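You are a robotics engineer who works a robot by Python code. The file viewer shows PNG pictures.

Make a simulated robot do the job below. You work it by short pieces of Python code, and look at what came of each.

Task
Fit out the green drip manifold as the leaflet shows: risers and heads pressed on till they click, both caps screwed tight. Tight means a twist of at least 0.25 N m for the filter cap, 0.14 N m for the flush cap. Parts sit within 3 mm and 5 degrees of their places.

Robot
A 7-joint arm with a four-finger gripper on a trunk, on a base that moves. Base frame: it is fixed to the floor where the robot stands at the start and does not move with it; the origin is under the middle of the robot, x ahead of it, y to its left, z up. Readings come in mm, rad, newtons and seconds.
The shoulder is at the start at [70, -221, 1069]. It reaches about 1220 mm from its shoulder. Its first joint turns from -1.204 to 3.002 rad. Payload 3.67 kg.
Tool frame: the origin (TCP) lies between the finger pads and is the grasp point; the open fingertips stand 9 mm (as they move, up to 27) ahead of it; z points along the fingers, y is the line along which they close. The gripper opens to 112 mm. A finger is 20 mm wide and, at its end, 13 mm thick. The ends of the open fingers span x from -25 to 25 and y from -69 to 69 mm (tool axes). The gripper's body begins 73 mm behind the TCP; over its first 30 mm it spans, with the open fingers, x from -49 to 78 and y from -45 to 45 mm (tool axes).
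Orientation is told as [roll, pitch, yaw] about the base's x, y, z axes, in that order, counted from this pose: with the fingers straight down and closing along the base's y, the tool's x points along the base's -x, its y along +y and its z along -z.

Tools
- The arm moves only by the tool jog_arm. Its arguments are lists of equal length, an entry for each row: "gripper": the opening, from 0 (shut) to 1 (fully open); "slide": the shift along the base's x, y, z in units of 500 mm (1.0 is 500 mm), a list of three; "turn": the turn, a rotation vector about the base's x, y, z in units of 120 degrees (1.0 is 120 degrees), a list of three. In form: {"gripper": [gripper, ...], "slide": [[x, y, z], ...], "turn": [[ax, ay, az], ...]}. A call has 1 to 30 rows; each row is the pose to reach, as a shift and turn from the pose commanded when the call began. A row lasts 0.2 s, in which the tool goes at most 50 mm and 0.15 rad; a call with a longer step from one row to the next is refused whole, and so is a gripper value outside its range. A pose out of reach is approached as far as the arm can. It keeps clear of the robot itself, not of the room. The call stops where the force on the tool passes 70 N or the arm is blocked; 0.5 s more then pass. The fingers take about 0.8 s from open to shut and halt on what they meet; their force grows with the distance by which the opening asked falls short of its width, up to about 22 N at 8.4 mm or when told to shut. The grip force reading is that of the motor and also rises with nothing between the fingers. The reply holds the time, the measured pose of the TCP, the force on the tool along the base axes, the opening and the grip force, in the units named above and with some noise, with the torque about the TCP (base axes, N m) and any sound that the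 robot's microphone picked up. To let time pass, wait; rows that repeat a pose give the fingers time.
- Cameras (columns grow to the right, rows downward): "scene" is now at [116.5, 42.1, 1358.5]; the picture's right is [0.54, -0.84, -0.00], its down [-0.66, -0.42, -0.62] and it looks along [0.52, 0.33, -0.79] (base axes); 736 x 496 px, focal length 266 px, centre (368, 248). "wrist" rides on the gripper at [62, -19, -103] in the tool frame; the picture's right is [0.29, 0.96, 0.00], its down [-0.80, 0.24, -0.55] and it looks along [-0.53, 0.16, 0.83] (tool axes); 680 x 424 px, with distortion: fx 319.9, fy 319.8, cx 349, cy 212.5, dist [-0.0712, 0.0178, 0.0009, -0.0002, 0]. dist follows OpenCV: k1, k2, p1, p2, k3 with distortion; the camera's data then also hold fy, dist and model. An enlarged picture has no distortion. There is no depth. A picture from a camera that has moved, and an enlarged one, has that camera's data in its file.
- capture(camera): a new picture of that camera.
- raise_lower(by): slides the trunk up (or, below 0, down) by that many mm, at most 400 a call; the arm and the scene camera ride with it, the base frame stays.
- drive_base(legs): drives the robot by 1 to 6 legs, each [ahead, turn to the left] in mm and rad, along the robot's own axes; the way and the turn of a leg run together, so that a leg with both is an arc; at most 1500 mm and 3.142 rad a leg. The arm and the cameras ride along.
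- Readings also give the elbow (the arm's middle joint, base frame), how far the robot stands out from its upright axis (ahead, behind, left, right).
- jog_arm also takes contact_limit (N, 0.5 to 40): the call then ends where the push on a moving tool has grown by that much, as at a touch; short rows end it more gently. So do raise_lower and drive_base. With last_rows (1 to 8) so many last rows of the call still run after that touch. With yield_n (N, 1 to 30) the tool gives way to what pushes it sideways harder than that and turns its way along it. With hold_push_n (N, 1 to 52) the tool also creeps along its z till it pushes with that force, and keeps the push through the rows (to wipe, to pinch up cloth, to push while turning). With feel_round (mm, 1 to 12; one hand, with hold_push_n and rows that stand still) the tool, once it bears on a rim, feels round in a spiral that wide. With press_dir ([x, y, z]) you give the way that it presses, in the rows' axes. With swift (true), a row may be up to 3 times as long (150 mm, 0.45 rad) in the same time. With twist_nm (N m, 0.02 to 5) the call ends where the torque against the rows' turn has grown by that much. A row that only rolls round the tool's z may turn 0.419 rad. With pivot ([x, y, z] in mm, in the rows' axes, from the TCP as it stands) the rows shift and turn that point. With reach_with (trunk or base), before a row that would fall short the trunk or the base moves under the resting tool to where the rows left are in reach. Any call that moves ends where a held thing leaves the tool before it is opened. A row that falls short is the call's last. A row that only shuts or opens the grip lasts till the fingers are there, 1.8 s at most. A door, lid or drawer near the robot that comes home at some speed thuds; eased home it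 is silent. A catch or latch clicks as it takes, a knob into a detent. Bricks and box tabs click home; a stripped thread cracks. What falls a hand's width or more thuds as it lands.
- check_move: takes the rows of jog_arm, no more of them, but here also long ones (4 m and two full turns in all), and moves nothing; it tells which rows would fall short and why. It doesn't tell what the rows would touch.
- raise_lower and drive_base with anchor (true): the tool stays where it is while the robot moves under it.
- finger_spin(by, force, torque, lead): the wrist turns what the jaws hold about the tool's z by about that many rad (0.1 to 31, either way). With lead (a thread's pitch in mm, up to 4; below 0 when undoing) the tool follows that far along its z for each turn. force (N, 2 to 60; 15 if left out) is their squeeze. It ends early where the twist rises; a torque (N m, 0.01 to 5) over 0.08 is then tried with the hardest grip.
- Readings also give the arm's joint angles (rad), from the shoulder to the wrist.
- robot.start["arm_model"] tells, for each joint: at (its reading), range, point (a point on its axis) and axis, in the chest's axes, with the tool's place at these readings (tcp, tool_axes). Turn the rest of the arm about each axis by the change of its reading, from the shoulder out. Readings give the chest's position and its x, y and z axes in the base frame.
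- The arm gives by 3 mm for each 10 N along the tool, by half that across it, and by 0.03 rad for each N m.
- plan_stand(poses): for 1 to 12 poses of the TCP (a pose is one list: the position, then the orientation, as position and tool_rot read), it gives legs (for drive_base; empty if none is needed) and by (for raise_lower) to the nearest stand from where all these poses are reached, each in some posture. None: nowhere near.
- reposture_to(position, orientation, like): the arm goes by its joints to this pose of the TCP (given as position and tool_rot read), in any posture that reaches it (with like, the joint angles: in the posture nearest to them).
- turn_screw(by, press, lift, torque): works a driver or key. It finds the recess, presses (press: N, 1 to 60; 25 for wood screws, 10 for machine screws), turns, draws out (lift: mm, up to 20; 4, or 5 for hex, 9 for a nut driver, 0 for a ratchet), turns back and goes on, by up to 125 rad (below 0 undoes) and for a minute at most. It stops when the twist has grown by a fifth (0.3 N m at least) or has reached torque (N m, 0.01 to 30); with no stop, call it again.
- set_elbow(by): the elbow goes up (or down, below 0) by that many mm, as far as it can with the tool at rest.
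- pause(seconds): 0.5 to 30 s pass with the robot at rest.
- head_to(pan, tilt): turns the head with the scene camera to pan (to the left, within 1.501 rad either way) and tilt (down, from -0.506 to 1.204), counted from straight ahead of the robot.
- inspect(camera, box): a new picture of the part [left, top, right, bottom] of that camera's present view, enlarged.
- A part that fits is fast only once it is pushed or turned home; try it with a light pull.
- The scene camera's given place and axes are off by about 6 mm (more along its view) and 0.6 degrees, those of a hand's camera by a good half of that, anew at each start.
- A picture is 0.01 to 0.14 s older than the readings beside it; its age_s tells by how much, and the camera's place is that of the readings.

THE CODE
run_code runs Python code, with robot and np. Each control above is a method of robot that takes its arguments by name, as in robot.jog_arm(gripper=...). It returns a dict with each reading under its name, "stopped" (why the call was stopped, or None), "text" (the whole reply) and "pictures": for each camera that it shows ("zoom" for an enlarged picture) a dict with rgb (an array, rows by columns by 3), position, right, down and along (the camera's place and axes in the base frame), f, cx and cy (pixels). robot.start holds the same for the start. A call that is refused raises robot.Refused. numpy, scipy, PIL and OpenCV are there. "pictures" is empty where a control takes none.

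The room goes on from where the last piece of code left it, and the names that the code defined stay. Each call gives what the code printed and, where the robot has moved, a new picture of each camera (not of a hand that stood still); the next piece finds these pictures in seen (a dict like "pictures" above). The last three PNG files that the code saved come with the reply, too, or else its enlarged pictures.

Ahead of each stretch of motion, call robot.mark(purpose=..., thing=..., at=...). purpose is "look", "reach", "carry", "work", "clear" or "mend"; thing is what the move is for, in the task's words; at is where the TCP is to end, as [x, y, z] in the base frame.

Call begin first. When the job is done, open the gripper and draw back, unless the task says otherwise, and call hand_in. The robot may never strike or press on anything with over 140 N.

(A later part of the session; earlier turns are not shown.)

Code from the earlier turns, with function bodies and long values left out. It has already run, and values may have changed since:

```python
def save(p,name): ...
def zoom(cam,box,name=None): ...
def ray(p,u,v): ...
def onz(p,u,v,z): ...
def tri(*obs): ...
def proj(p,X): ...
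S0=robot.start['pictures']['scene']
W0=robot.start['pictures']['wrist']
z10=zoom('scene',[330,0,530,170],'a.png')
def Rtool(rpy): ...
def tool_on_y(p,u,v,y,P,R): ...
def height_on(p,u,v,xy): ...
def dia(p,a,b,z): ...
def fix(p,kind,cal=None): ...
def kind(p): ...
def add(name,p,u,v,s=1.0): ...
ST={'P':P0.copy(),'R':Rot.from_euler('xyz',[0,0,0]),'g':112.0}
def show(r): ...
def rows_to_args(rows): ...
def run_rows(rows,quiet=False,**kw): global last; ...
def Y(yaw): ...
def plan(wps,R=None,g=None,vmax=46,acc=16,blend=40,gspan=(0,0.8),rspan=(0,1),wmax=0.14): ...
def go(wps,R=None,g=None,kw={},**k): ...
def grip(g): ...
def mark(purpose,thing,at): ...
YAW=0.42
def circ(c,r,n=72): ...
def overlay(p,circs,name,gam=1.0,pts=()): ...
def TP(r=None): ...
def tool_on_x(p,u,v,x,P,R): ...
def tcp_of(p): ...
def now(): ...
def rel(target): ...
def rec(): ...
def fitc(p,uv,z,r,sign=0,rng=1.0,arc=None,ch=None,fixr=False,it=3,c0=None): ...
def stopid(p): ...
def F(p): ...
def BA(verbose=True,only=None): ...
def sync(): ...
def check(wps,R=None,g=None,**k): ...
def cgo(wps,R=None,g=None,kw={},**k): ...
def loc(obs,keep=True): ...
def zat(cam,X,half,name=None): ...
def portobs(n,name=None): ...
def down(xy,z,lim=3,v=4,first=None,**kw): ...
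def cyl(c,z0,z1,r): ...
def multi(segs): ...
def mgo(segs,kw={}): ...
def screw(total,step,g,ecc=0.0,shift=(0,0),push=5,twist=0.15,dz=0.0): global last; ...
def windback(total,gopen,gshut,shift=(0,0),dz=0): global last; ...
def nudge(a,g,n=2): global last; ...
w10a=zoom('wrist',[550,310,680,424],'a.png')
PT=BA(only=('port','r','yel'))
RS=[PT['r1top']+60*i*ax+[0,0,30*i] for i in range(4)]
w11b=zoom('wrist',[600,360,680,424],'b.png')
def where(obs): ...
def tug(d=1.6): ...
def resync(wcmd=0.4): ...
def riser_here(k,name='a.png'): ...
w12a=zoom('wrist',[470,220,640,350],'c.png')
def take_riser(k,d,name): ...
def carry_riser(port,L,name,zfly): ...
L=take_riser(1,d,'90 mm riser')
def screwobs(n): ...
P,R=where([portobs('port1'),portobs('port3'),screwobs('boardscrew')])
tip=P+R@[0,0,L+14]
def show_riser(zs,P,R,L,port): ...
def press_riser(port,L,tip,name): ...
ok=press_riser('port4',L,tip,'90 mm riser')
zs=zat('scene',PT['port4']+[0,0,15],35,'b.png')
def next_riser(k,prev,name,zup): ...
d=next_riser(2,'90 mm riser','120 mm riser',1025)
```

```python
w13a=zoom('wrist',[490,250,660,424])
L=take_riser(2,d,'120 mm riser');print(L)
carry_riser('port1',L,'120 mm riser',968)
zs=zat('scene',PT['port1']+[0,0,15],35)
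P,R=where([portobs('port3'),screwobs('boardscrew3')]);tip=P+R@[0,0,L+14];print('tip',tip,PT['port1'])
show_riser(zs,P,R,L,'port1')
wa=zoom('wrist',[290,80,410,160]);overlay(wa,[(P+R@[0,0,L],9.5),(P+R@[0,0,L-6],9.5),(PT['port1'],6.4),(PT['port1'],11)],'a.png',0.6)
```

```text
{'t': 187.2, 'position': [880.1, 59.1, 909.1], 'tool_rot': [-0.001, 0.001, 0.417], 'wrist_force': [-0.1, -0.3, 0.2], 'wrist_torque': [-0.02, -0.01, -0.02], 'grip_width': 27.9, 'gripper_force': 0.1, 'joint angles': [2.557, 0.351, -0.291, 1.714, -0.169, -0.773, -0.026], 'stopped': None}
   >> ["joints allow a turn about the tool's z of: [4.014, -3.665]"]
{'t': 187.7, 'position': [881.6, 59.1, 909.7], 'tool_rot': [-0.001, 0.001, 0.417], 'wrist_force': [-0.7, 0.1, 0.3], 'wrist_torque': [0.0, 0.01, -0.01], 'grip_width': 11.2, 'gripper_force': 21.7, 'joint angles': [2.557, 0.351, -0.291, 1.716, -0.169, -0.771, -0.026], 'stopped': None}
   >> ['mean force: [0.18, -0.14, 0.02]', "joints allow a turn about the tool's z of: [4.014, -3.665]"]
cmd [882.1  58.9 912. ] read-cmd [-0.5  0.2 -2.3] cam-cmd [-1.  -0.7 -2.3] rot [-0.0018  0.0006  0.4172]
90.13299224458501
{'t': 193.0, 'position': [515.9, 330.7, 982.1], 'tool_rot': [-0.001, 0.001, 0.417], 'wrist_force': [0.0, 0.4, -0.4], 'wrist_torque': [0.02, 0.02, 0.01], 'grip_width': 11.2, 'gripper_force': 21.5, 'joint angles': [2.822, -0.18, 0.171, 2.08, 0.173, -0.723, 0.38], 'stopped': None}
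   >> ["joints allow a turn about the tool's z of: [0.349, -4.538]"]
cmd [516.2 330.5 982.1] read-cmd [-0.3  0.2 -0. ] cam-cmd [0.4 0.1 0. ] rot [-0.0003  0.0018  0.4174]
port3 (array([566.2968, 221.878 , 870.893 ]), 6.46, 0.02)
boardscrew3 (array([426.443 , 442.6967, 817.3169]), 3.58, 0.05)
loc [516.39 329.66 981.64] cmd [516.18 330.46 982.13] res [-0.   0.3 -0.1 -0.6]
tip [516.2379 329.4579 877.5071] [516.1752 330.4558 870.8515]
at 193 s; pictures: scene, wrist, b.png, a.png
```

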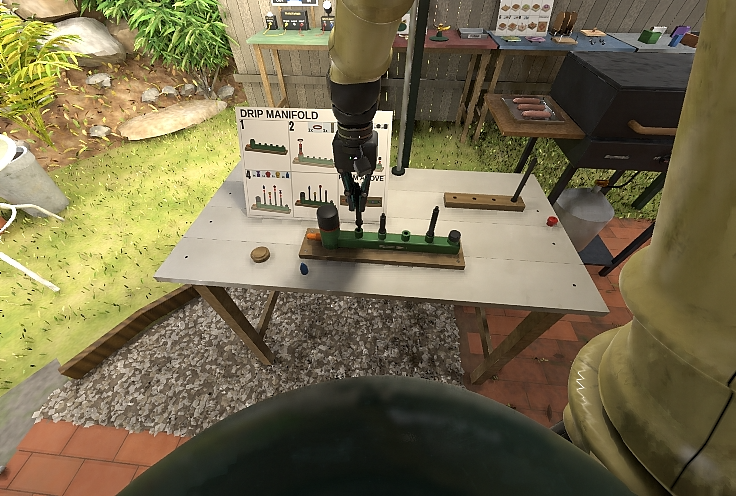

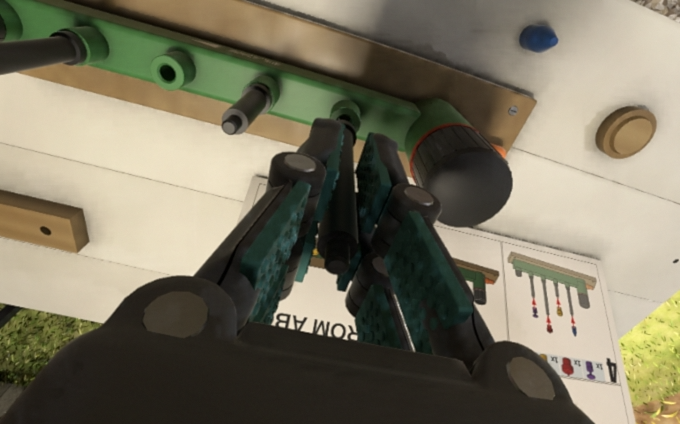

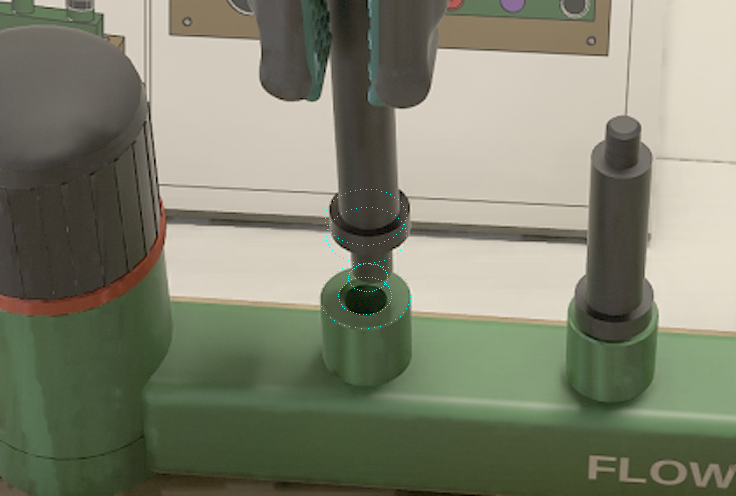

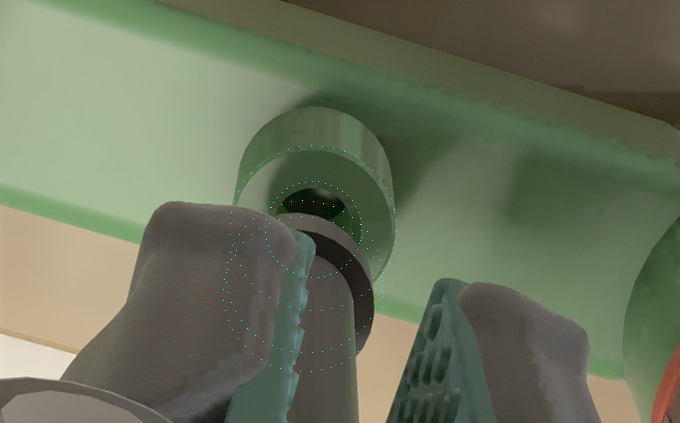

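```python
fc=fitc(wa,None,P[2]-L,9.1,sign=1,rng=2,c0=P+R@[-2.3,0,L],arc=(90,220),ch=[-1,1,0],fixr=True);print('collar wrist',fc,R.T@(fc[1]-P))
fs=fitc(zs,None,P[2]-L+6,9.1,sign=1,rng=1.5,c0=fc[1]+[0,0,6],arc=(75,345),fixr=True);print('collar scene',fs)
wt=zoom('wrist',[280,205,400,300])
ztop=P[2]-L+119.7
overlay(wt,[([P[0],P[1],ztop-10],7),([P[0],P[1],ztop-1],4)],'c.png',0.45)
overlay(wa,[(fc[1],9.1),(fc[1]+[0,0,6],9.1)],'a.png',0.6)
overlay(zs,[(fc[1],9.1),(fc[1]+[0,0,6],9.1),(fc[1]-[0,0,13],4.7)],'b.png',0.6)
```

```text
collar wrist (array([297.6107, 287.9332]), array([517.6852, 329.5669, 891.5068]), 9.1, 0.05) [-1.3363 -0.5052 90.131 ]
collar scene (array([368.6169, 210.0507]), array([518.5673, 330.1126, 897.5068]), 9.1, 0.22)
at 193 s; pictures: c.png, a.png, b.png
```

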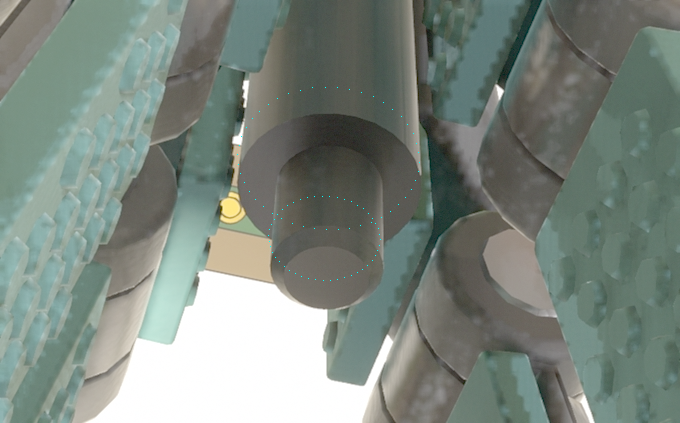

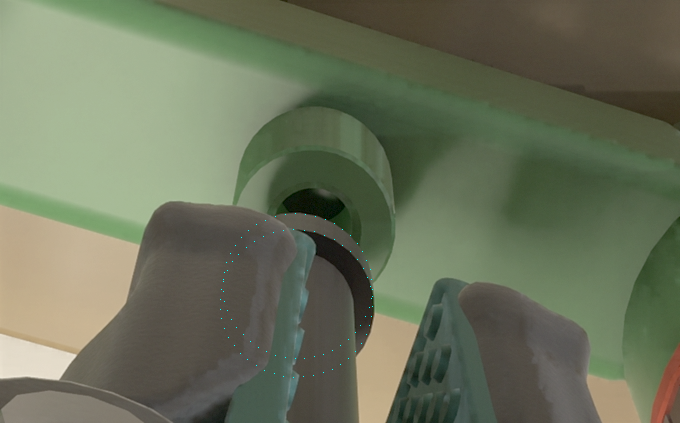

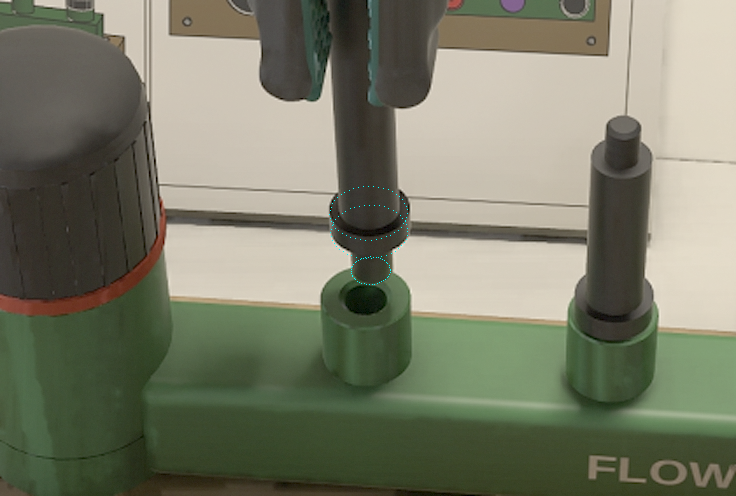

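```python
tip=np.array([517.9,329.65,877])
ok=press_riser('port1',L,tip,'120 mm riser');print(ok,871+L)
zs=zat('scene',PT['port1']+[0,0,15],35,'b.png')
```

```text
{'t': 195.9, 'position': [515.3, 331.2, 958.9], 'tool_rot': [-0.001, 0.0, 0.418], 'wrist_force': [4.3, -1.0, 0.8], 'wrist_torque': [0.01, -0.09, -0.03], 'grip_width': 10.4, 'gripper_force': 22.0, 'joint angles': [2.791, -0.187, 0.175, 2.093, 0.178, -0.675, 0.38], 'stopped': "stopped in row 12: the force on the tool changed by as much as was asked; the commanded pose now lies on the row's line, as far along as the tool got"}
   >> ["joints allow a turn about the tool's z of: [0.349, -4.538]", 'heard: snap', "stopped in row 12: the force on the tool changed by as much as was asked; the commanded pose now lies on the row's line, as far along as the tool got"]
cmd [514.6 331.5 959.2] read-cmd [ 0.7 -0.3 -0.3] cam-cmd [0.9 0.3 0.3] rot [-0.     -0.0031  0.4171]
{'t': 196.5, 'position': [515.2, 331.2, 958.9], 'tool_rot': [-0.001, -0.001, 0.418], 'wrist_force': [5.4, 0.6, -3.4], 'wrist_torque': [0.03, -0.14, -0.02], 'grip_width': 10.4, 'gripper_force': 21.9, 'joint angles': [2.793, -0.187, 0.175, 2.094, 0.178, -0.674, 0.38], 'stopped': None}
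   >> ['mean force: [5.8, 0.42, -4.19]', "joints allow a turn about the tool's z of: [0.349, -4.538]"]
True 961.132992244585
at 197 s; pictures: scene, wrist, b.png
```

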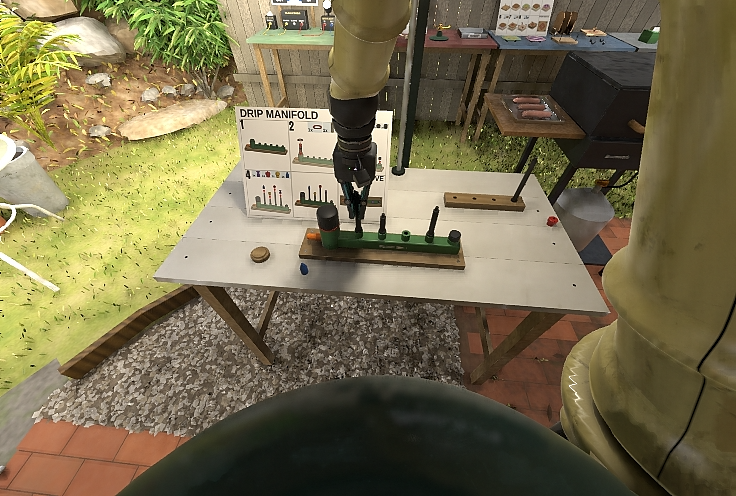

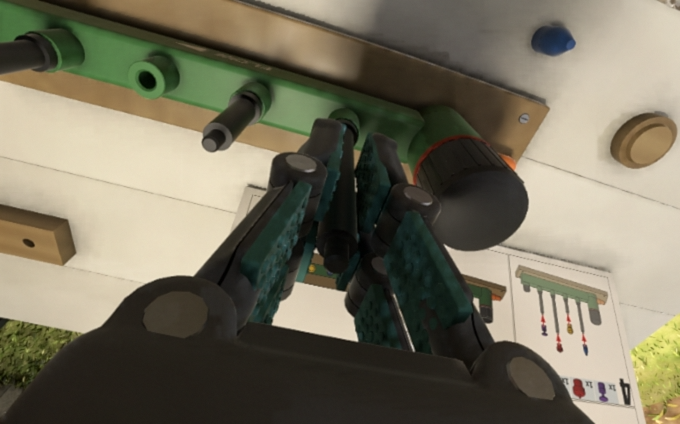

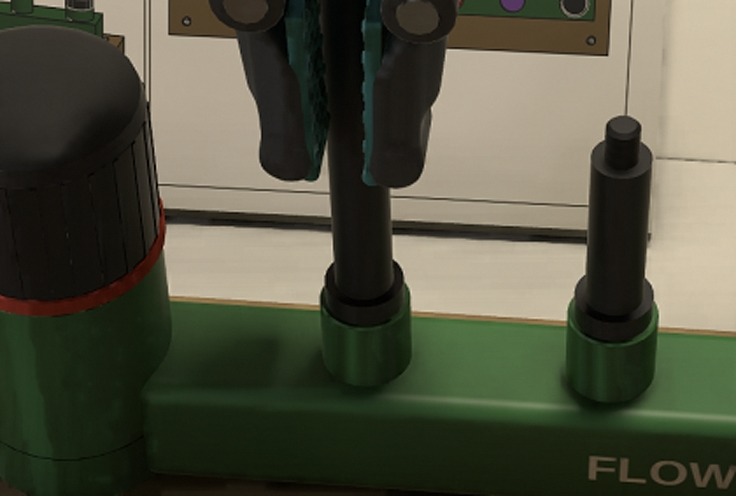

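```python
d=next_riser(3,'120 mm riser','150 mm riser',1055);print(d)
```

```text
{'t': 197.9, 'position': [514.9, 329.9, 959.5], 'tool_rot': [0.0, -0.001, 0.418], 'wrist_force': [-0.3, -0.3, 0.6], 'wrist_torque': [0.02, 0.02, 0.02], 'grip_width': 27.6, 'gripper_force': 0.0, 'joint angles': [2.791, -0.185, 0.175, 2.096, 0.178, -0.672, 0.38], 'stopped': None}
   >> ['mean force: [0.18, 0.23, 0.18]', "joints allow a turn about the tool's z of: [0.349, -4.538]"]
{'t': 202.3, 'position': [906.4, 3.5, 1015.5], 'tool_rot': [0.0, 0.003, 0.416], 'wrist_force': [0.6, 0.0, 0.3], 'wrist_torque': [0.0, 0.01, 0.02], 'grip_width': 27.6, 'gripper_force': 0.1, 'joint angles': [2.69, 0.374, -0.365, 1.627, -0.185, -0.965, -0.098], 'stopped': None}
   >> ["joints allow a turn about the tool's z of: [4.014, -3.491]"]
cmd [ 907.4    3.4 1015. ] read-cmd [-1.   0.1  0.5] cam-cmd [-0.3  0.2 -0. ] rot [0.0004 0.0023 0.4197]
(array([349.4133, 184.6207]), array([907.2949,   3.6214, 959.9682]), 7.0, 0.05) [ 907.109     3.6063 1014.9639]
[0.1859 0.0152]
at 202 s; pictures: scene, wrist, a.png
```

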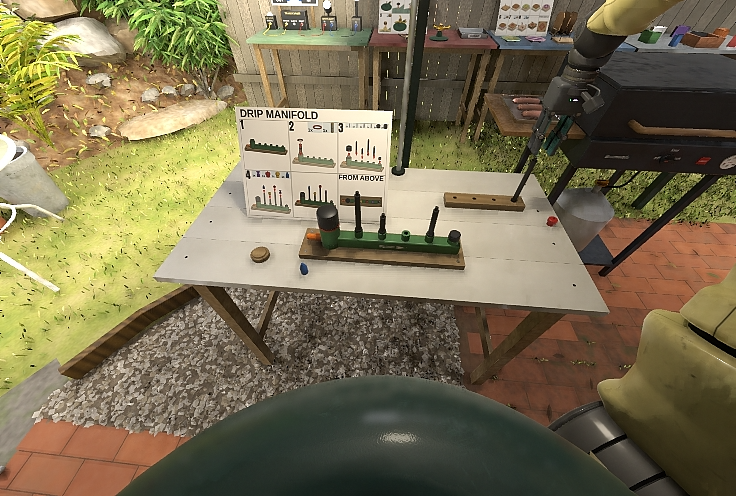

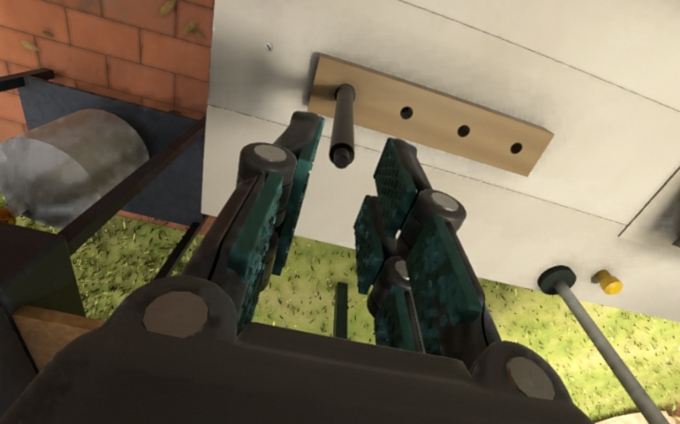

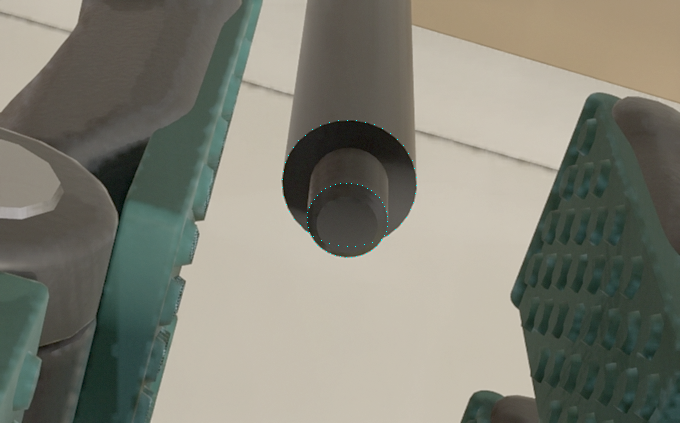

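```python
w14a=zoom('wrist',[510,250,680,424])
L=take_riser(3,d,'150 mm riser');print(L)
carry_riser('port3',L,'150 mm riser',985)
zs=zat('scene',PT['port3']+[0,0,15],35)
P,R=where([screwobs('boardscrew'),screwobs('boardscrew3')]);tip=P+R@[0,0,L+14];print('tip',tip,PT['port3'])
wa=zoom('wrist',[290,65,410,145])
fc=fitc(wa,None,P[2]-L,9.1,sign=1,rng=2.5,c0=P+R@[0,0,L],arc=(90,230),ch=[-1,1,0],fixr=True);print('collar wrist',fc,R.T@(fc[1]-P))
cs=[(fc[1],9.1),(fc[1]+[0,0,6],9.1),(fc[1]-[0,0,13],4.7),(PT['port3'],6.4),(PT['port3'],10.7)]
overlay(wa,cs,'a.png',0.6);overlay(zs,cs,'b.png',0.6)
```

```text
{'t': 204.0, 'position': [907.4, 3.7, 942.9], 'tool_rot': [0.0, 0.003, 0.416], 'wrist_force': [-0.9, 0.7, -0.4], 'wrist_torque': [0.03, 0.02, -0.01], 'grip_width': 27.6, 'gripper_force': 0.1, 'joint angles': [2.609, 0.401, -0.356, 1.667, -0.188, -0.843, -0.096], 'stopped': None}
   >> ["joints allow a turn about the tool's z of: [4.014, -3.491]"]
{'t': 204.8, 'position': [906.8, 2.9, 943.3], 'tool_rot': [0.0, 0.003, 0.416], 'wrist_force': [0.2, -0.4, -0.5], 'wrist_torque': [0.0, 0.01, 0.03], 'grip_width': 8.7, 'gripper_force': 22.1, 'joint angles': [2.608, 0.401, -0.356, 1.663, -0.188, -0.846, -0.098], 'stopped': None}
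   >> ['mean force: [-0.17, -0.13, 0.29]', "joints allow a turn about the tool's z of: [4.014, -3.491]"]
cmd [907.1   3.5 942. ] read-cmd [-0.3 -0.6  1.3] cam-cmd [ 0.6 -1.6  0.4] rot [0.0007 0.0049 0.4175]
122.25934984341461
{'t': 212.6, 'position': [565.4, 219.8, 1014.3], 'tool_rot': [0.0, 0.003, 0.416], 'wrist_force': [0.2, 0.0, -1.2], 'wrist_torque': [-0.06, -0.01, 0.02], 'grip_width': 8.4, 'gripper_force': 22.2, 'joint angles': [2.525, 0.819, 0.81, 2.171, -1.045, -1.278, 1.321], 'stopped': None}
   >> ["joints allow a turn about the tool's z of: [2.967, -4.363]"]
cmd [ 566.1  221.1 1014.3] read-cmd [-0.7 -1.3  0. ] cam-cmd [0.  0.4 1. ] rot [-0.0002  0.0031  0.4185]
boardscrew (array([590.1664,  81.3991, 817.2677]), 3.99, 0.11)
boardscrew3 (array([425.8918, 442.5463, 817.3169]), 3.59, 0.02)
loc [ 566.23  220.63 1014.98] cmd [ 566.08  221.1  1014.26] res [-0.1  0.  -0.1 -0.2]
tip [565.8854 220.3359 878.7175] [566.0777 221.1005 870.893 ]
collar wrist (array([314.5453, 276.4529]), array([565.1597, 220.7495, 892.7167]), 9.1, 0.07) [  0.5399   0.6597 122.2612]
at 213 s; pictures: scene, wrist, a.png, b.png
```

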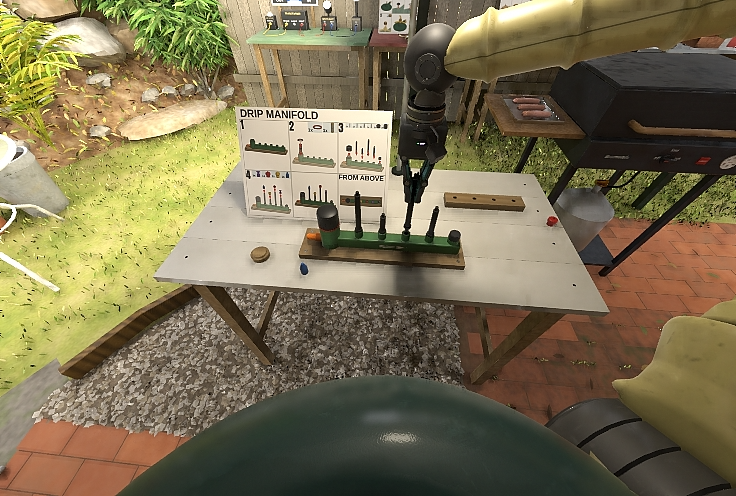

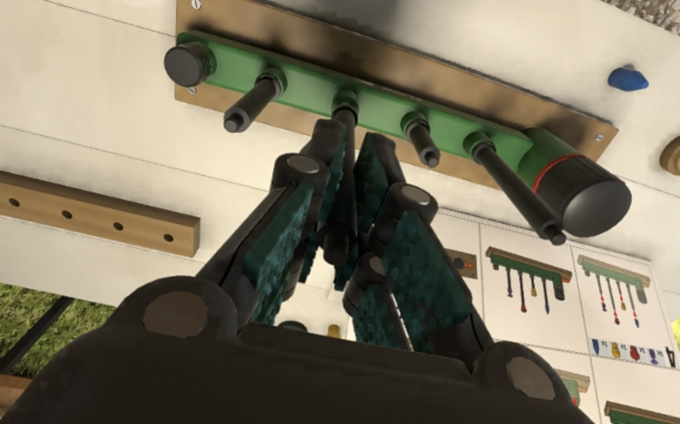

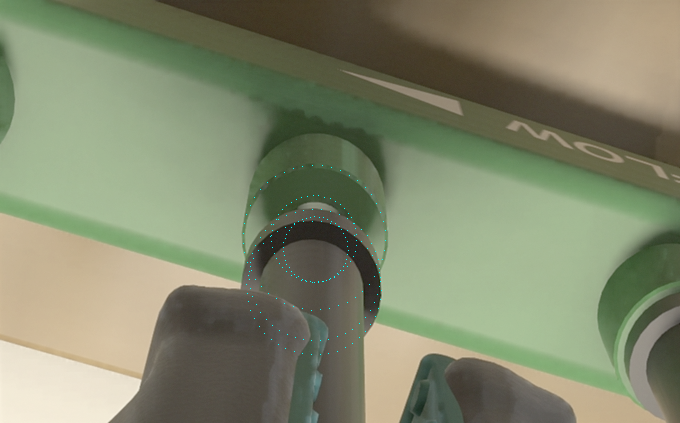

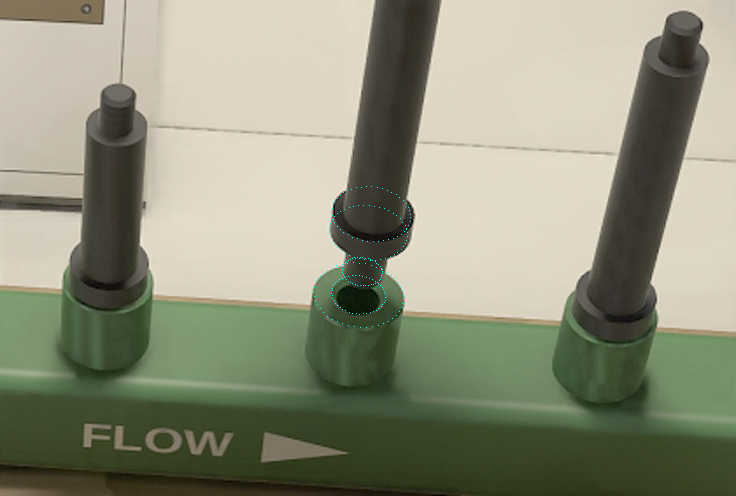

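```python
tip=np.array([565.4,220.5,878])
ok=press_riser('port3',L,tip,'150 mm riser');print(ok,871+L)
zs=zat('scene',PT['port3']+[0,0,15],45,'b.png')
zred=zat('scene',[875,-114,815],30,'c.png')
zblue=zat('wrist',PT['bluetop']-[0,0,18],50,'a.png')
```

```text
{'t': 215.2, 'position': [565.7, 221.0, 993.0], 'tool_rot': [-0.001, -0.002, 0.418], 'wrist_force': [1.0, 0.5, 7.1], 'wrist_torque': [-0.05, -0.1, 0.03], 'grip_width': 8.4, 'gripper_force': 21.7, 'joint angles': [2.496, 0.815, 0.796, 2.187, -1.082, -1.246, 1.339], 'stopped': None}
   >> ["joints allow a turn about the tool's z of: [2.967, -4.363]", 'heard: snap']
cmd [566.9 221.9 988.3] read-cmd [-1.2 -0.9  4.7] cam-cmd [-0.  -0.3  2.5] rot [-0.0037 -0.0002  0.4192]
{'t': 215.8, 'position': [565.7, 220.9, 993.0], 'tool_rot': [-0.001, -0.002, 0.418], 'wrist_force': [1.8, 1.6, 5.3], 'wrist_torque': [-0.04, -0.12, 0.02], 'grip_width': 8.4, 'gripper_force': 21.6, 'joint angles': [2.498, 0.815, 0.796, 2.187, -1.084, -1.246, 1.339], 'stopped': None}
   >> ['mean force: [1.68, 1.57, 6.36]', "joints allow a turn about the tool's z of: [2.967, -4.363]"]
True 993.2593498434146
at 216 s; pictures: scene, wrist, b.png, c.png, a.png
```

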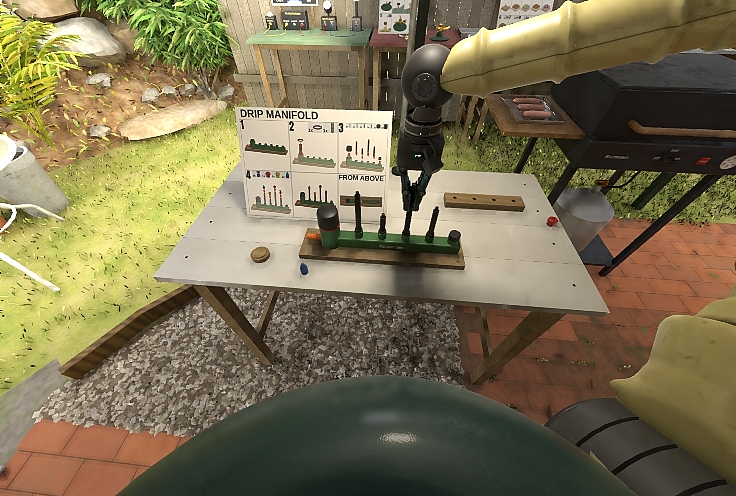

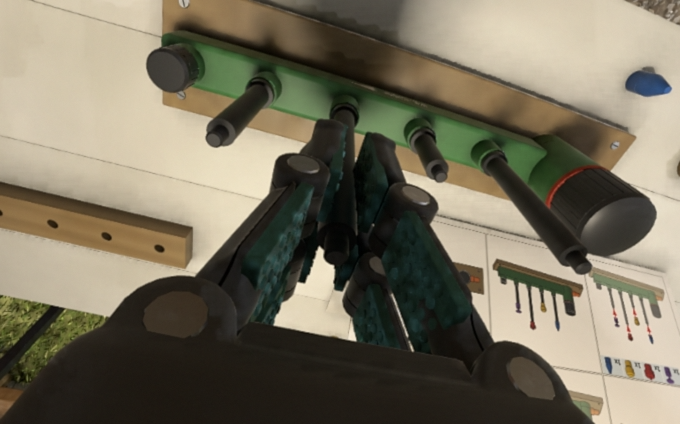

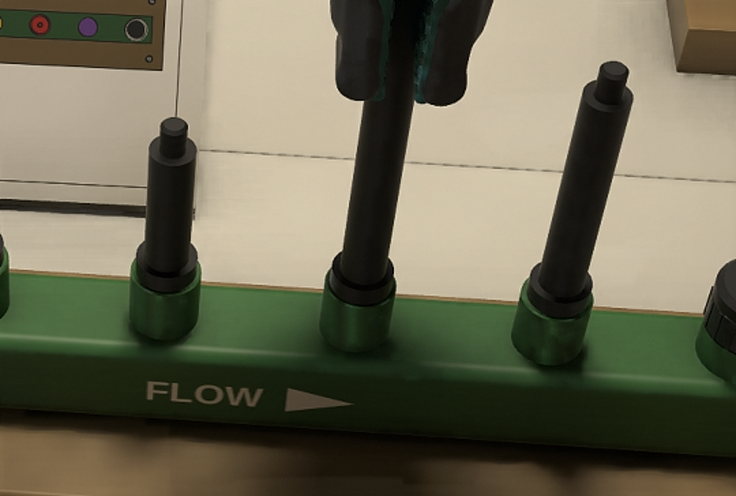

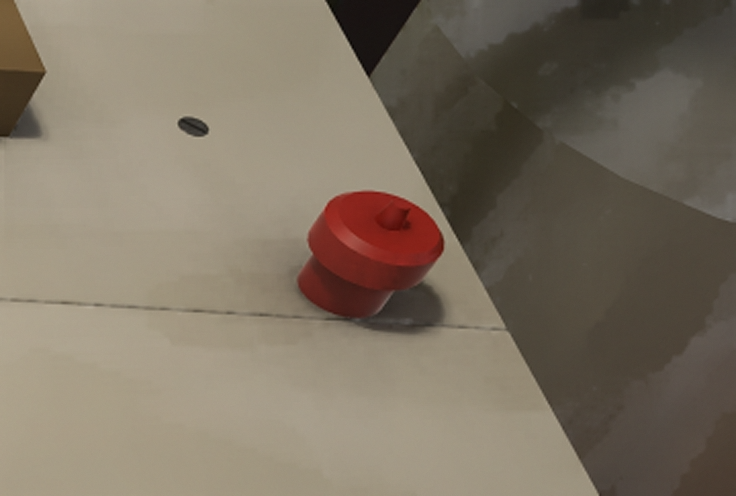

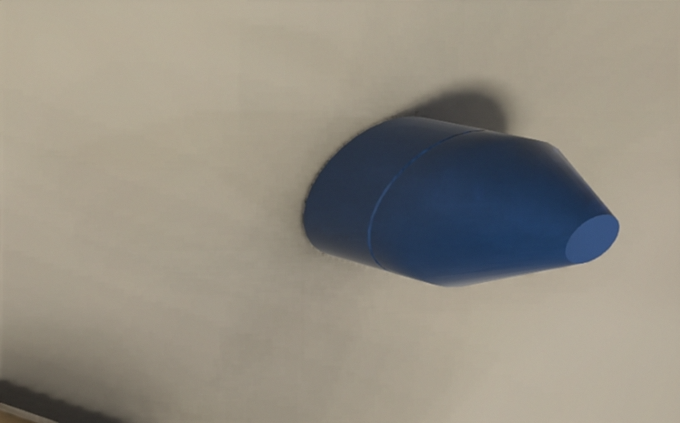

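```python
r=tug(4.0)
U=np.array([0.9099,0.4149,0]);V=np.array([-0.4149,0.9099,0])
def uv(X): return np.array([X@U,X@V,X[2]]).round(1)
def xyz(u,v,z): return u*U+v*V+[0,0,z]
add('yeltop',w12a,374,287,1.5)
add('pole',w12a,160,250,3);add('pole',w10a,333,238,3)
PT=BA(only=('yel','pole','port','blue','red'))
print('yellow',uv(PT['yeltop']),'pole',uv(PT['pole']))
print('purple base',uv(onz(F(w11b),290,160,798.5)))
print('plate corner',uv(onz(F(w12a),380,84,798.5)),'strut',uv(onz(F(w12a),603,114,803)))
zl=zoom('scene',[225,95,405,235],'a.png')
wl=zoom('wrist',[420,190,680,424],'b.png')
```

```text
{'t': 216.5, 'position': [566.0, 221.0, 993.0], 'tool_rot': [0.001, 0.0, 0.418], 'wrist_force': [-1.1, 2.2, -3.9], 'wrist_torque': [0.03, -0.04, 0.01], 'grip_width': 8.4, 'gripper_force': 21.8, 'joint angles': [2.498, 0.815, 0.796, 2.187, -1.08, -1.246, 1.337], 'stopped': None}
   >> ['mean force: [-0.43, 1.7, -4.36]', "joints allow a turn about the tool's z of: [2.967, -4.363]"]
scene [ 0.4581  3.9339  6.9128 -0.0054 -0.0077 -0.0068] [1.05   1.2932 0.9626 0.0018 0.0014 0.0008]
wrist [ 4.2756 -1.702  -4.2034  0.0038  0.0002 -0.0063] [0.1831 0.3957 0.6891 0.0013 0.0009 0.0008]
rms 0.4601101370987107
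bluetop [378.8 410.7 835.2] [0.4 0.4 0.9] [1.2, 0.5, 0.3]
pole [901.6 397.1 808.6] [1.8 2.3 1.9] [0.4, 0.3]
port1 [516.2 330.6 871. ] [0.3 0.2 0.8] [0.5, 0.5, 0.5, 0.2, 0.3, 0.1, 0.5, 0.3, 0.5]
port2 [541.1 276.  871. ] [0.3 0.3 0.8] [0.3, 0.5, 0.2, 0.1]
port3 [565.9 221.2 871. ] [0.2 0.2 0.8] [0.8, 0.3, 0.4, 0.6, 0.6, 0.7, 0.3, 0.2]
port4 [590.7 166.4 871.1] [0.2 0.2 0.8] [0.6, 0.3, 0.3, 0.1, 0.6, 0.2, 0.6, 0.1, 0.4]
redtip [ 875.5 -114.1  827.2] [2.1 0.9 2.1] [1.3, 1.7]
yeltop [853.9 442.7 830.6] [1.  1.6 1.3] [0.6, 1.6, 0.2]
yellow [960.7  48.5 830.6] pole [985.1 -12.8 808.6]
purple base [942.7 422.2 798.5]
plate corner [898.1  24.6 798.5] strut [885.  102.3 803. ]
at 217 s; pictures: scene, wrist, a.png, b.png
```

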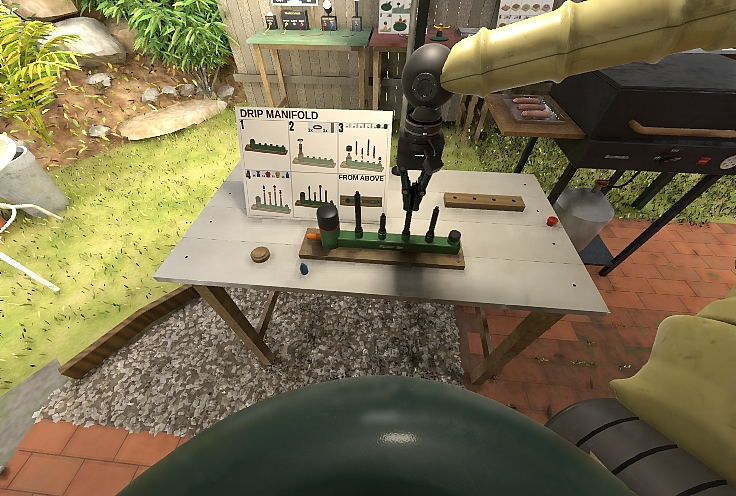

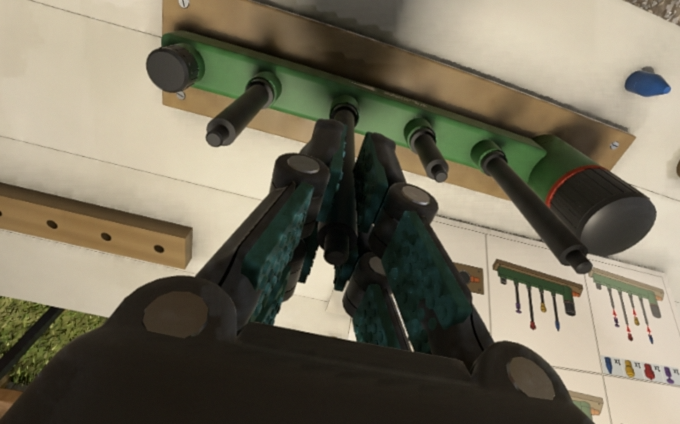

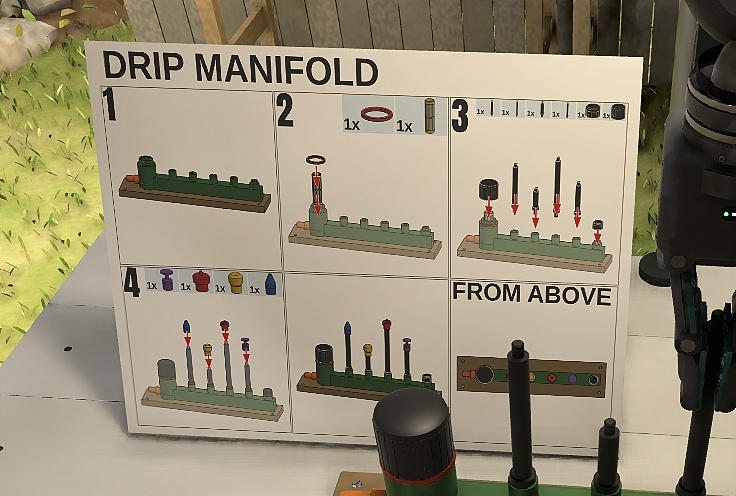

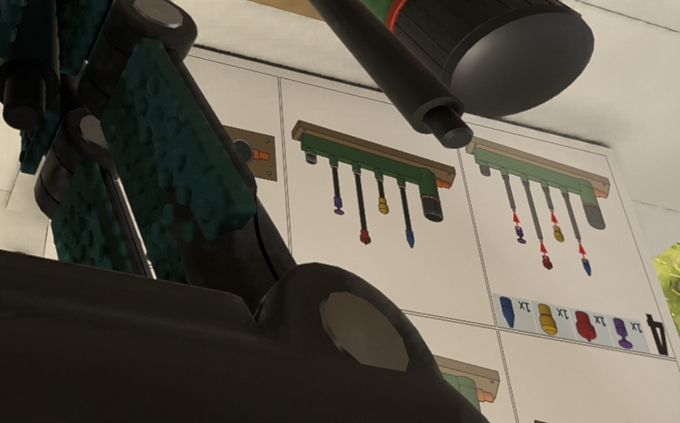

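```python
bl=tri((F(zl),128,432),(F(wl),611,149));print('BL',uv(bl[0]),bl[1])
m1=tri((F(zl),284.5,272),(F(wl),497,328));print('mid',uv(m1[0]),m1[1])
m0=tri((F(zl),289,433.5),(F(wl),456,118));print('low',uv(m0[0]),m0[1])
a=uv(bl[0]);b=uv(m1[0]);sl=(b[0]-a[0])/(b[2]-a[2]);print('lean',np.degrees(np.arctan(sl)))
n=U-sl*np.array([0,0,1.])
def onleaf(p,u,v):
    o,d=ray(F(p),u,v);return o+d*((bl[0]-o)@n)/(d@n)
for k,q in dict(TL=(85,41),TR=(643,57),BR=(614,450)).items(): print(k,uv(onleaf(zl,*q)))
# pole line
for p,q in [(z10,(349,2)),(z10,(325,230)),(z10,(301,430))]: print(uv(height_on(F(p),*q,PT['pole'])))
print('pole dia',np.linalg.norm(height_on(F(z10),340,2,PT['pole'])-height_on(F(z10),360,2,PT['pole'])))
for q in [(162,248),(608.5,305),(547,162),(245,143)]: print('table',uv(onz(F(S0),*q,798)))
print('table corner',uv(onz(F(w11b),372,421,798)))
print('green post',uv(onz(F(w14a),0,0,0)))
S2=robot.capture(camera='scene')['pictures']['scene'];print(uv(S2['position']))
zz=zoom('scene',[0,60,300,420],'a.png')
zz2=zoom('scene',[180,0,560,190],'b.png')
```

```text
BL [697.9 439.1 804.9] [0.2, 0.2]
mid [766.4 294.5 926. ] [0.0, 0.0]
low [700.4 297.3 812.7] [0.1, 0.1]
lean 29.49459375676148
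TL [ 845.3  438.5 1065.5]
TR [ 846.6   20.9 1067.8]
BR [702.9  23.4 813.8]
[ 985.2  -10.7 1211.1]
[ 985.1  -14.1 1045.1]
[985.1 -14.9 830.1]
pole dia 16.02747640771932
table [467.2 592.1 798. ]
table [ 469.7 -502.7  798. ]
table [1018.8 -504.4  798. ]
table [976.6 593.7 798. ]
table corner [1016.2  591.9  798. ]
green post [1570.   198.1    0. ]
[ 130.4   19.9 1361.2]
at 217 s; pictures: a.png, b.png
```

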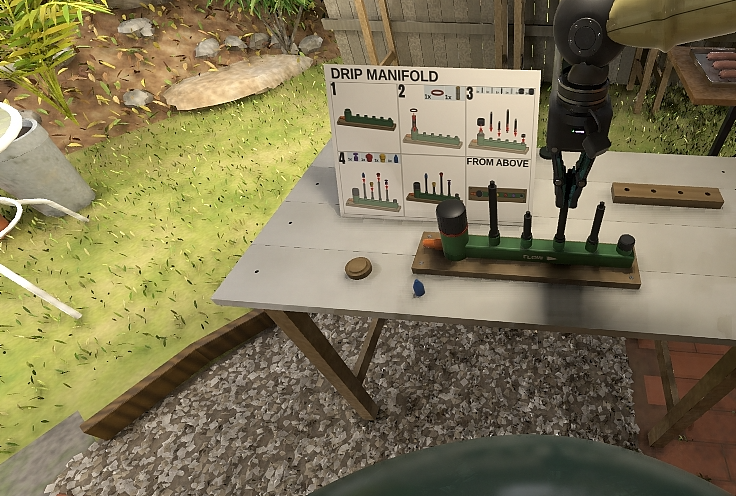

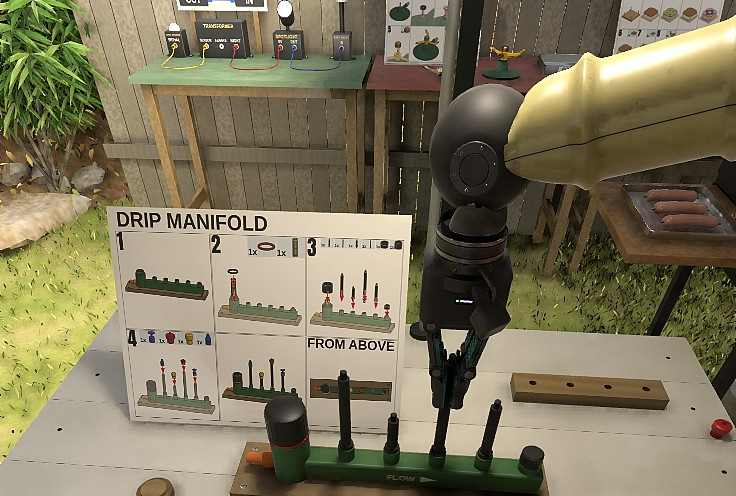

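```python
mark('look','pole beside the yellow head',ST['P'])
r=robot.head_to(pan=-0.2,tilt=0.3);last=r
P,_=now();wc_=P+[0,0,222]
im=np.asarray(zz2['rgb']).copy()
q=F(zz2);print(proj(q,wc_))
for px in [(428,150),(482,84),(482,207)]:
    o,d=ray(q,*px);print(np.linalg.norm(np.cross(wc_-o,d)))
el=np.array(r['elbow']);fd=(el-wc_)/np.linalg.norm(el-wc_);print(el,np.linalg.norm(el-wc_))
for px in [(540,78),(540,183),(587,53),(590,188),(660,42),(660,167),(730,22),(730,157)]:
    o,d=ray(q,*px);nn=np.cross(d,fd);nn/=np.linalg.norm(nn);s=np.linalg.lstsq(np.stack([fd,-d],1),o-wc_,rcond=None)[0][0];print('forearm s',s.round(),((o-wc_)@nn).round(1))
for px in [(436,235),(505,240),(424,275),(513,278),(423,315),(510,325)]:
    o,d=ray(q,*px);nn=np.cross(d,[0,0,1]);nn/=np.linalg.norm(nn);print('hand',(height_on(q,*px,P)[2]-P[2]).round(),((o-P)@nn).round(1))
```

```text
[[482.4774 150.9743]]
43.268571755954795
42.8196188278338
39.67294948443561
[ 619.3 -238.8 1355.2] 485.0297472150263
forearm s 45.0 -37.2
forearm s 44.0 29.3
forearm s 76.0 -44.2
forearm s 81.0 38.3
forearm s 120.0 -39.6
forearm s 127.0 32.1
forearm s 157.0 -40.3
forearm s 168.0 33.0
hand 154.0 -30.0
hand 155.0 31.3
hand 116.0 -37.5
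hand 122.0 45.3
hand 74.0 -34.8
hand 75.0 52.7
at 218 s; pictures: scene, wrist
```

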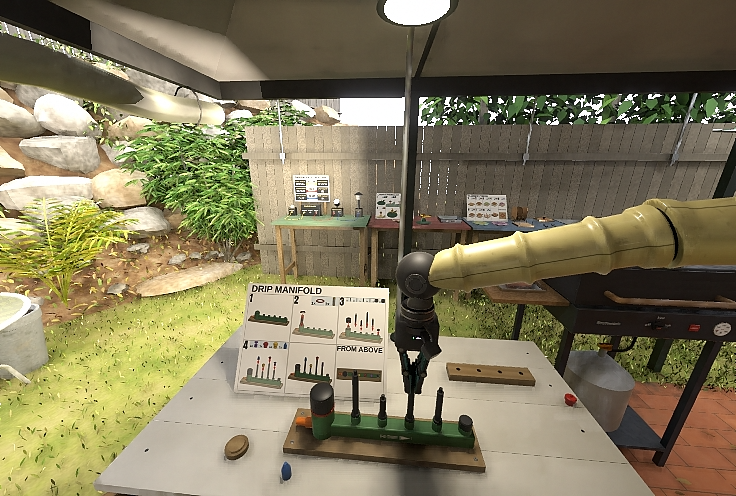

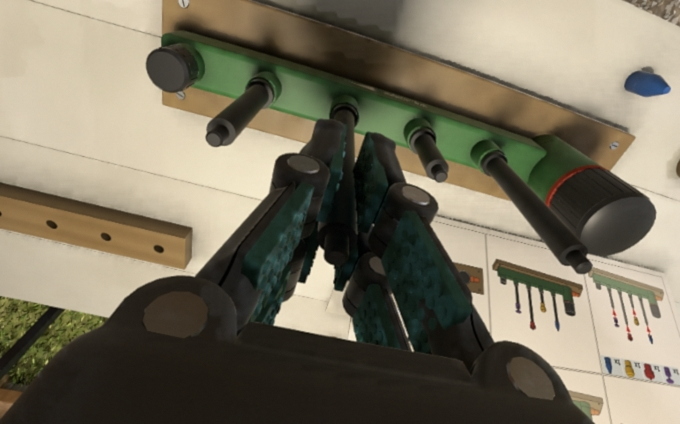

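```python
S3=seen['scene'];print(uv(F(S3)['position']))
za=zoom('scene',[330,0,510,120],'a.png');zb_=zoom('scene',[0,0,300,200],'b.png')
for px in [(417,24),(378,8),(458,8),(410,78),(410,97),(222,99)]:
    o,d=ray(F(S3),*px);print(px,'elev',np.degrees(np.arcsin(d[2])).round(1),[uv(o+d*((u-o@U)/(d@U))) for u in (600,750,985,1885)])
```

```text
[ 152.8   21.1 1406.6]
(417, 24) elev 22.3 [array([ 600. ,   -6.2, 1590.2]), array([ 750. ,  -15.4, 1651.8]), array([ 985. ,  -29.7, 1748.4]), array([1885. ,  -84.7, 2118. ])]
(378, 8) elev 24.4 [array([ 600. ,   47.9, 1610.2]), array([ 750. ,   56.8, 1678.5]), array([ 985. ,   70.9, 1785.5]), array([1885. ,  124.7, 2195.3])]
(458, 8) elev 23.7 [array([ 600. ,  -59.7, 1606.3]), array([ 750. ,  -86.8, 1673.3]), array([ 985. , -129.3, 1778.2]), array([1885. , -291.9, 2180.1])]
(410, 78) elev 14.9 [array([ 600. ,    0.1, 1525.5]), array([ 750. ,   -7. , 1565.3]), array([ 985. ,  -18.1, 1627.8]), array([1885. ,  -60.5, 1867. ])]
(410, 97) elev 11.9 [array([ 600. ,   -1.2, 1500.9]), array([ 750. ,   -8.7, 1532.5]), array([ 985. ,  -20.4, 1582.1]), array([1885. ,  -65.4, 1771.9])]
(222, 99) elev 10.4 [array([ 600. ,  291.3, 1502.5]), array([ 750. ,  381.9, 1534.6]), array([ 985. ,  523.8, 1585. ]), array([1885. , 1067.5, 1778. ])]
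at 218 s; pictures: a.png, b.png
```

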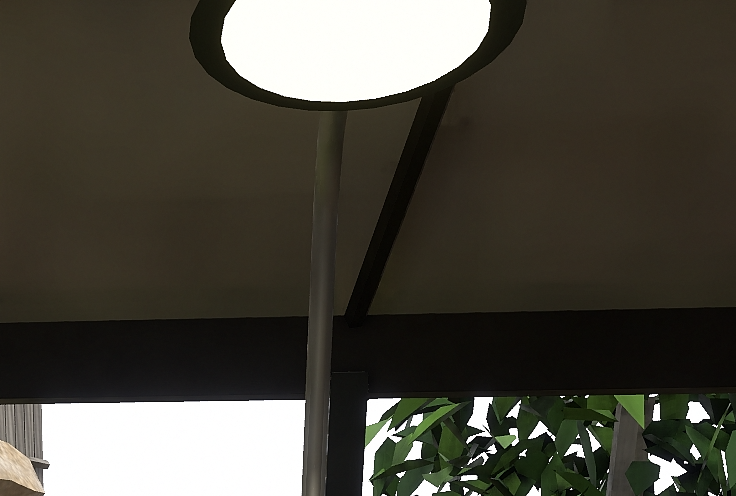

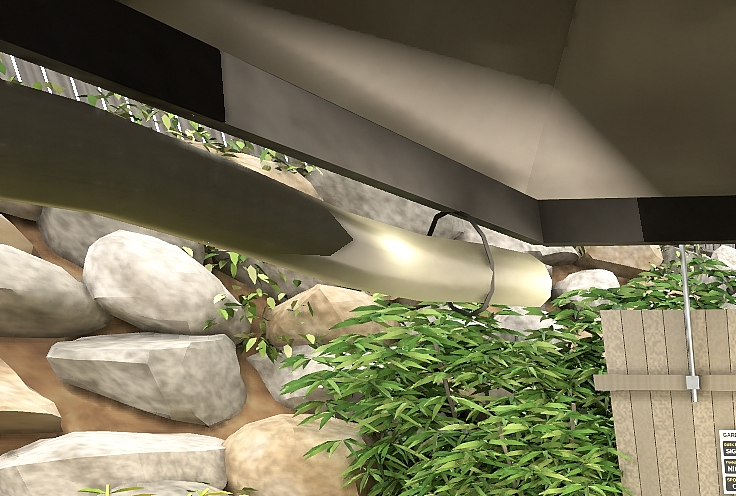

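```python
mark('clear','150 mm riser',ST['P']+[0,0,210])
r=grip(28)
r=robot.raise_lower(by=210);last=r;show(r);print(r['elbow'],r['chest position'])
Rk=ST['R'];sync();ST['R']=Rk
S4=robot.capture(camera='scene')['pictures']['scene']
za2=zoom('scene',[330,60,510,200],'a.png')
Wp=dict(W0);Wp.update({k:w14a[k] for k in('position','right','down','along')})
print('post foot',uv(onz(F(Wp),342,283,0)))
```

```text
{'t': 219.3, 'position': [566.7, 222.2, 991.8], 'tool_rot': [-0.001, 0.004, 0.419], 'wrist_force': [0.6, -0.8, 0.8], 'wrist_torque': [0.0, 0.02, 0.01], 'grip_width': 28.1, 'gripper_force': 0.1, 'joint angles': [2.498, 0.817, 0.794, 2.185, -1.08, -1.246, 1.333], 'stopped': None}
   >> ['mean force: [-0.96, 0.18, 0.55]', "joints allow a turn about the tool's z of: [2.967, -4.363]"]
{'t': 222.4, 'position': [567.0, 221.1, 1202.7], 'tool_rot': [-0.001, 0.004, 0.419], 'wrist_force': [-0.2, -0.3, 0.2], 'wrist_torque': [-0.03, 0.03, -0.01], 'grip_width': 28.1, 'gripper_force': 0.0, 'joint angles': [2.496, 0.817, 0.794, 2.187, -1.08, -1.244, 1.335], 'stopped': None}
[621.9, -234.0, 1560.3] [1.6, 0.2, 1277.6]
post foot [1874.2  -94.7    0. ]
at 222 s; pictures: scene, wrist, a.png
```

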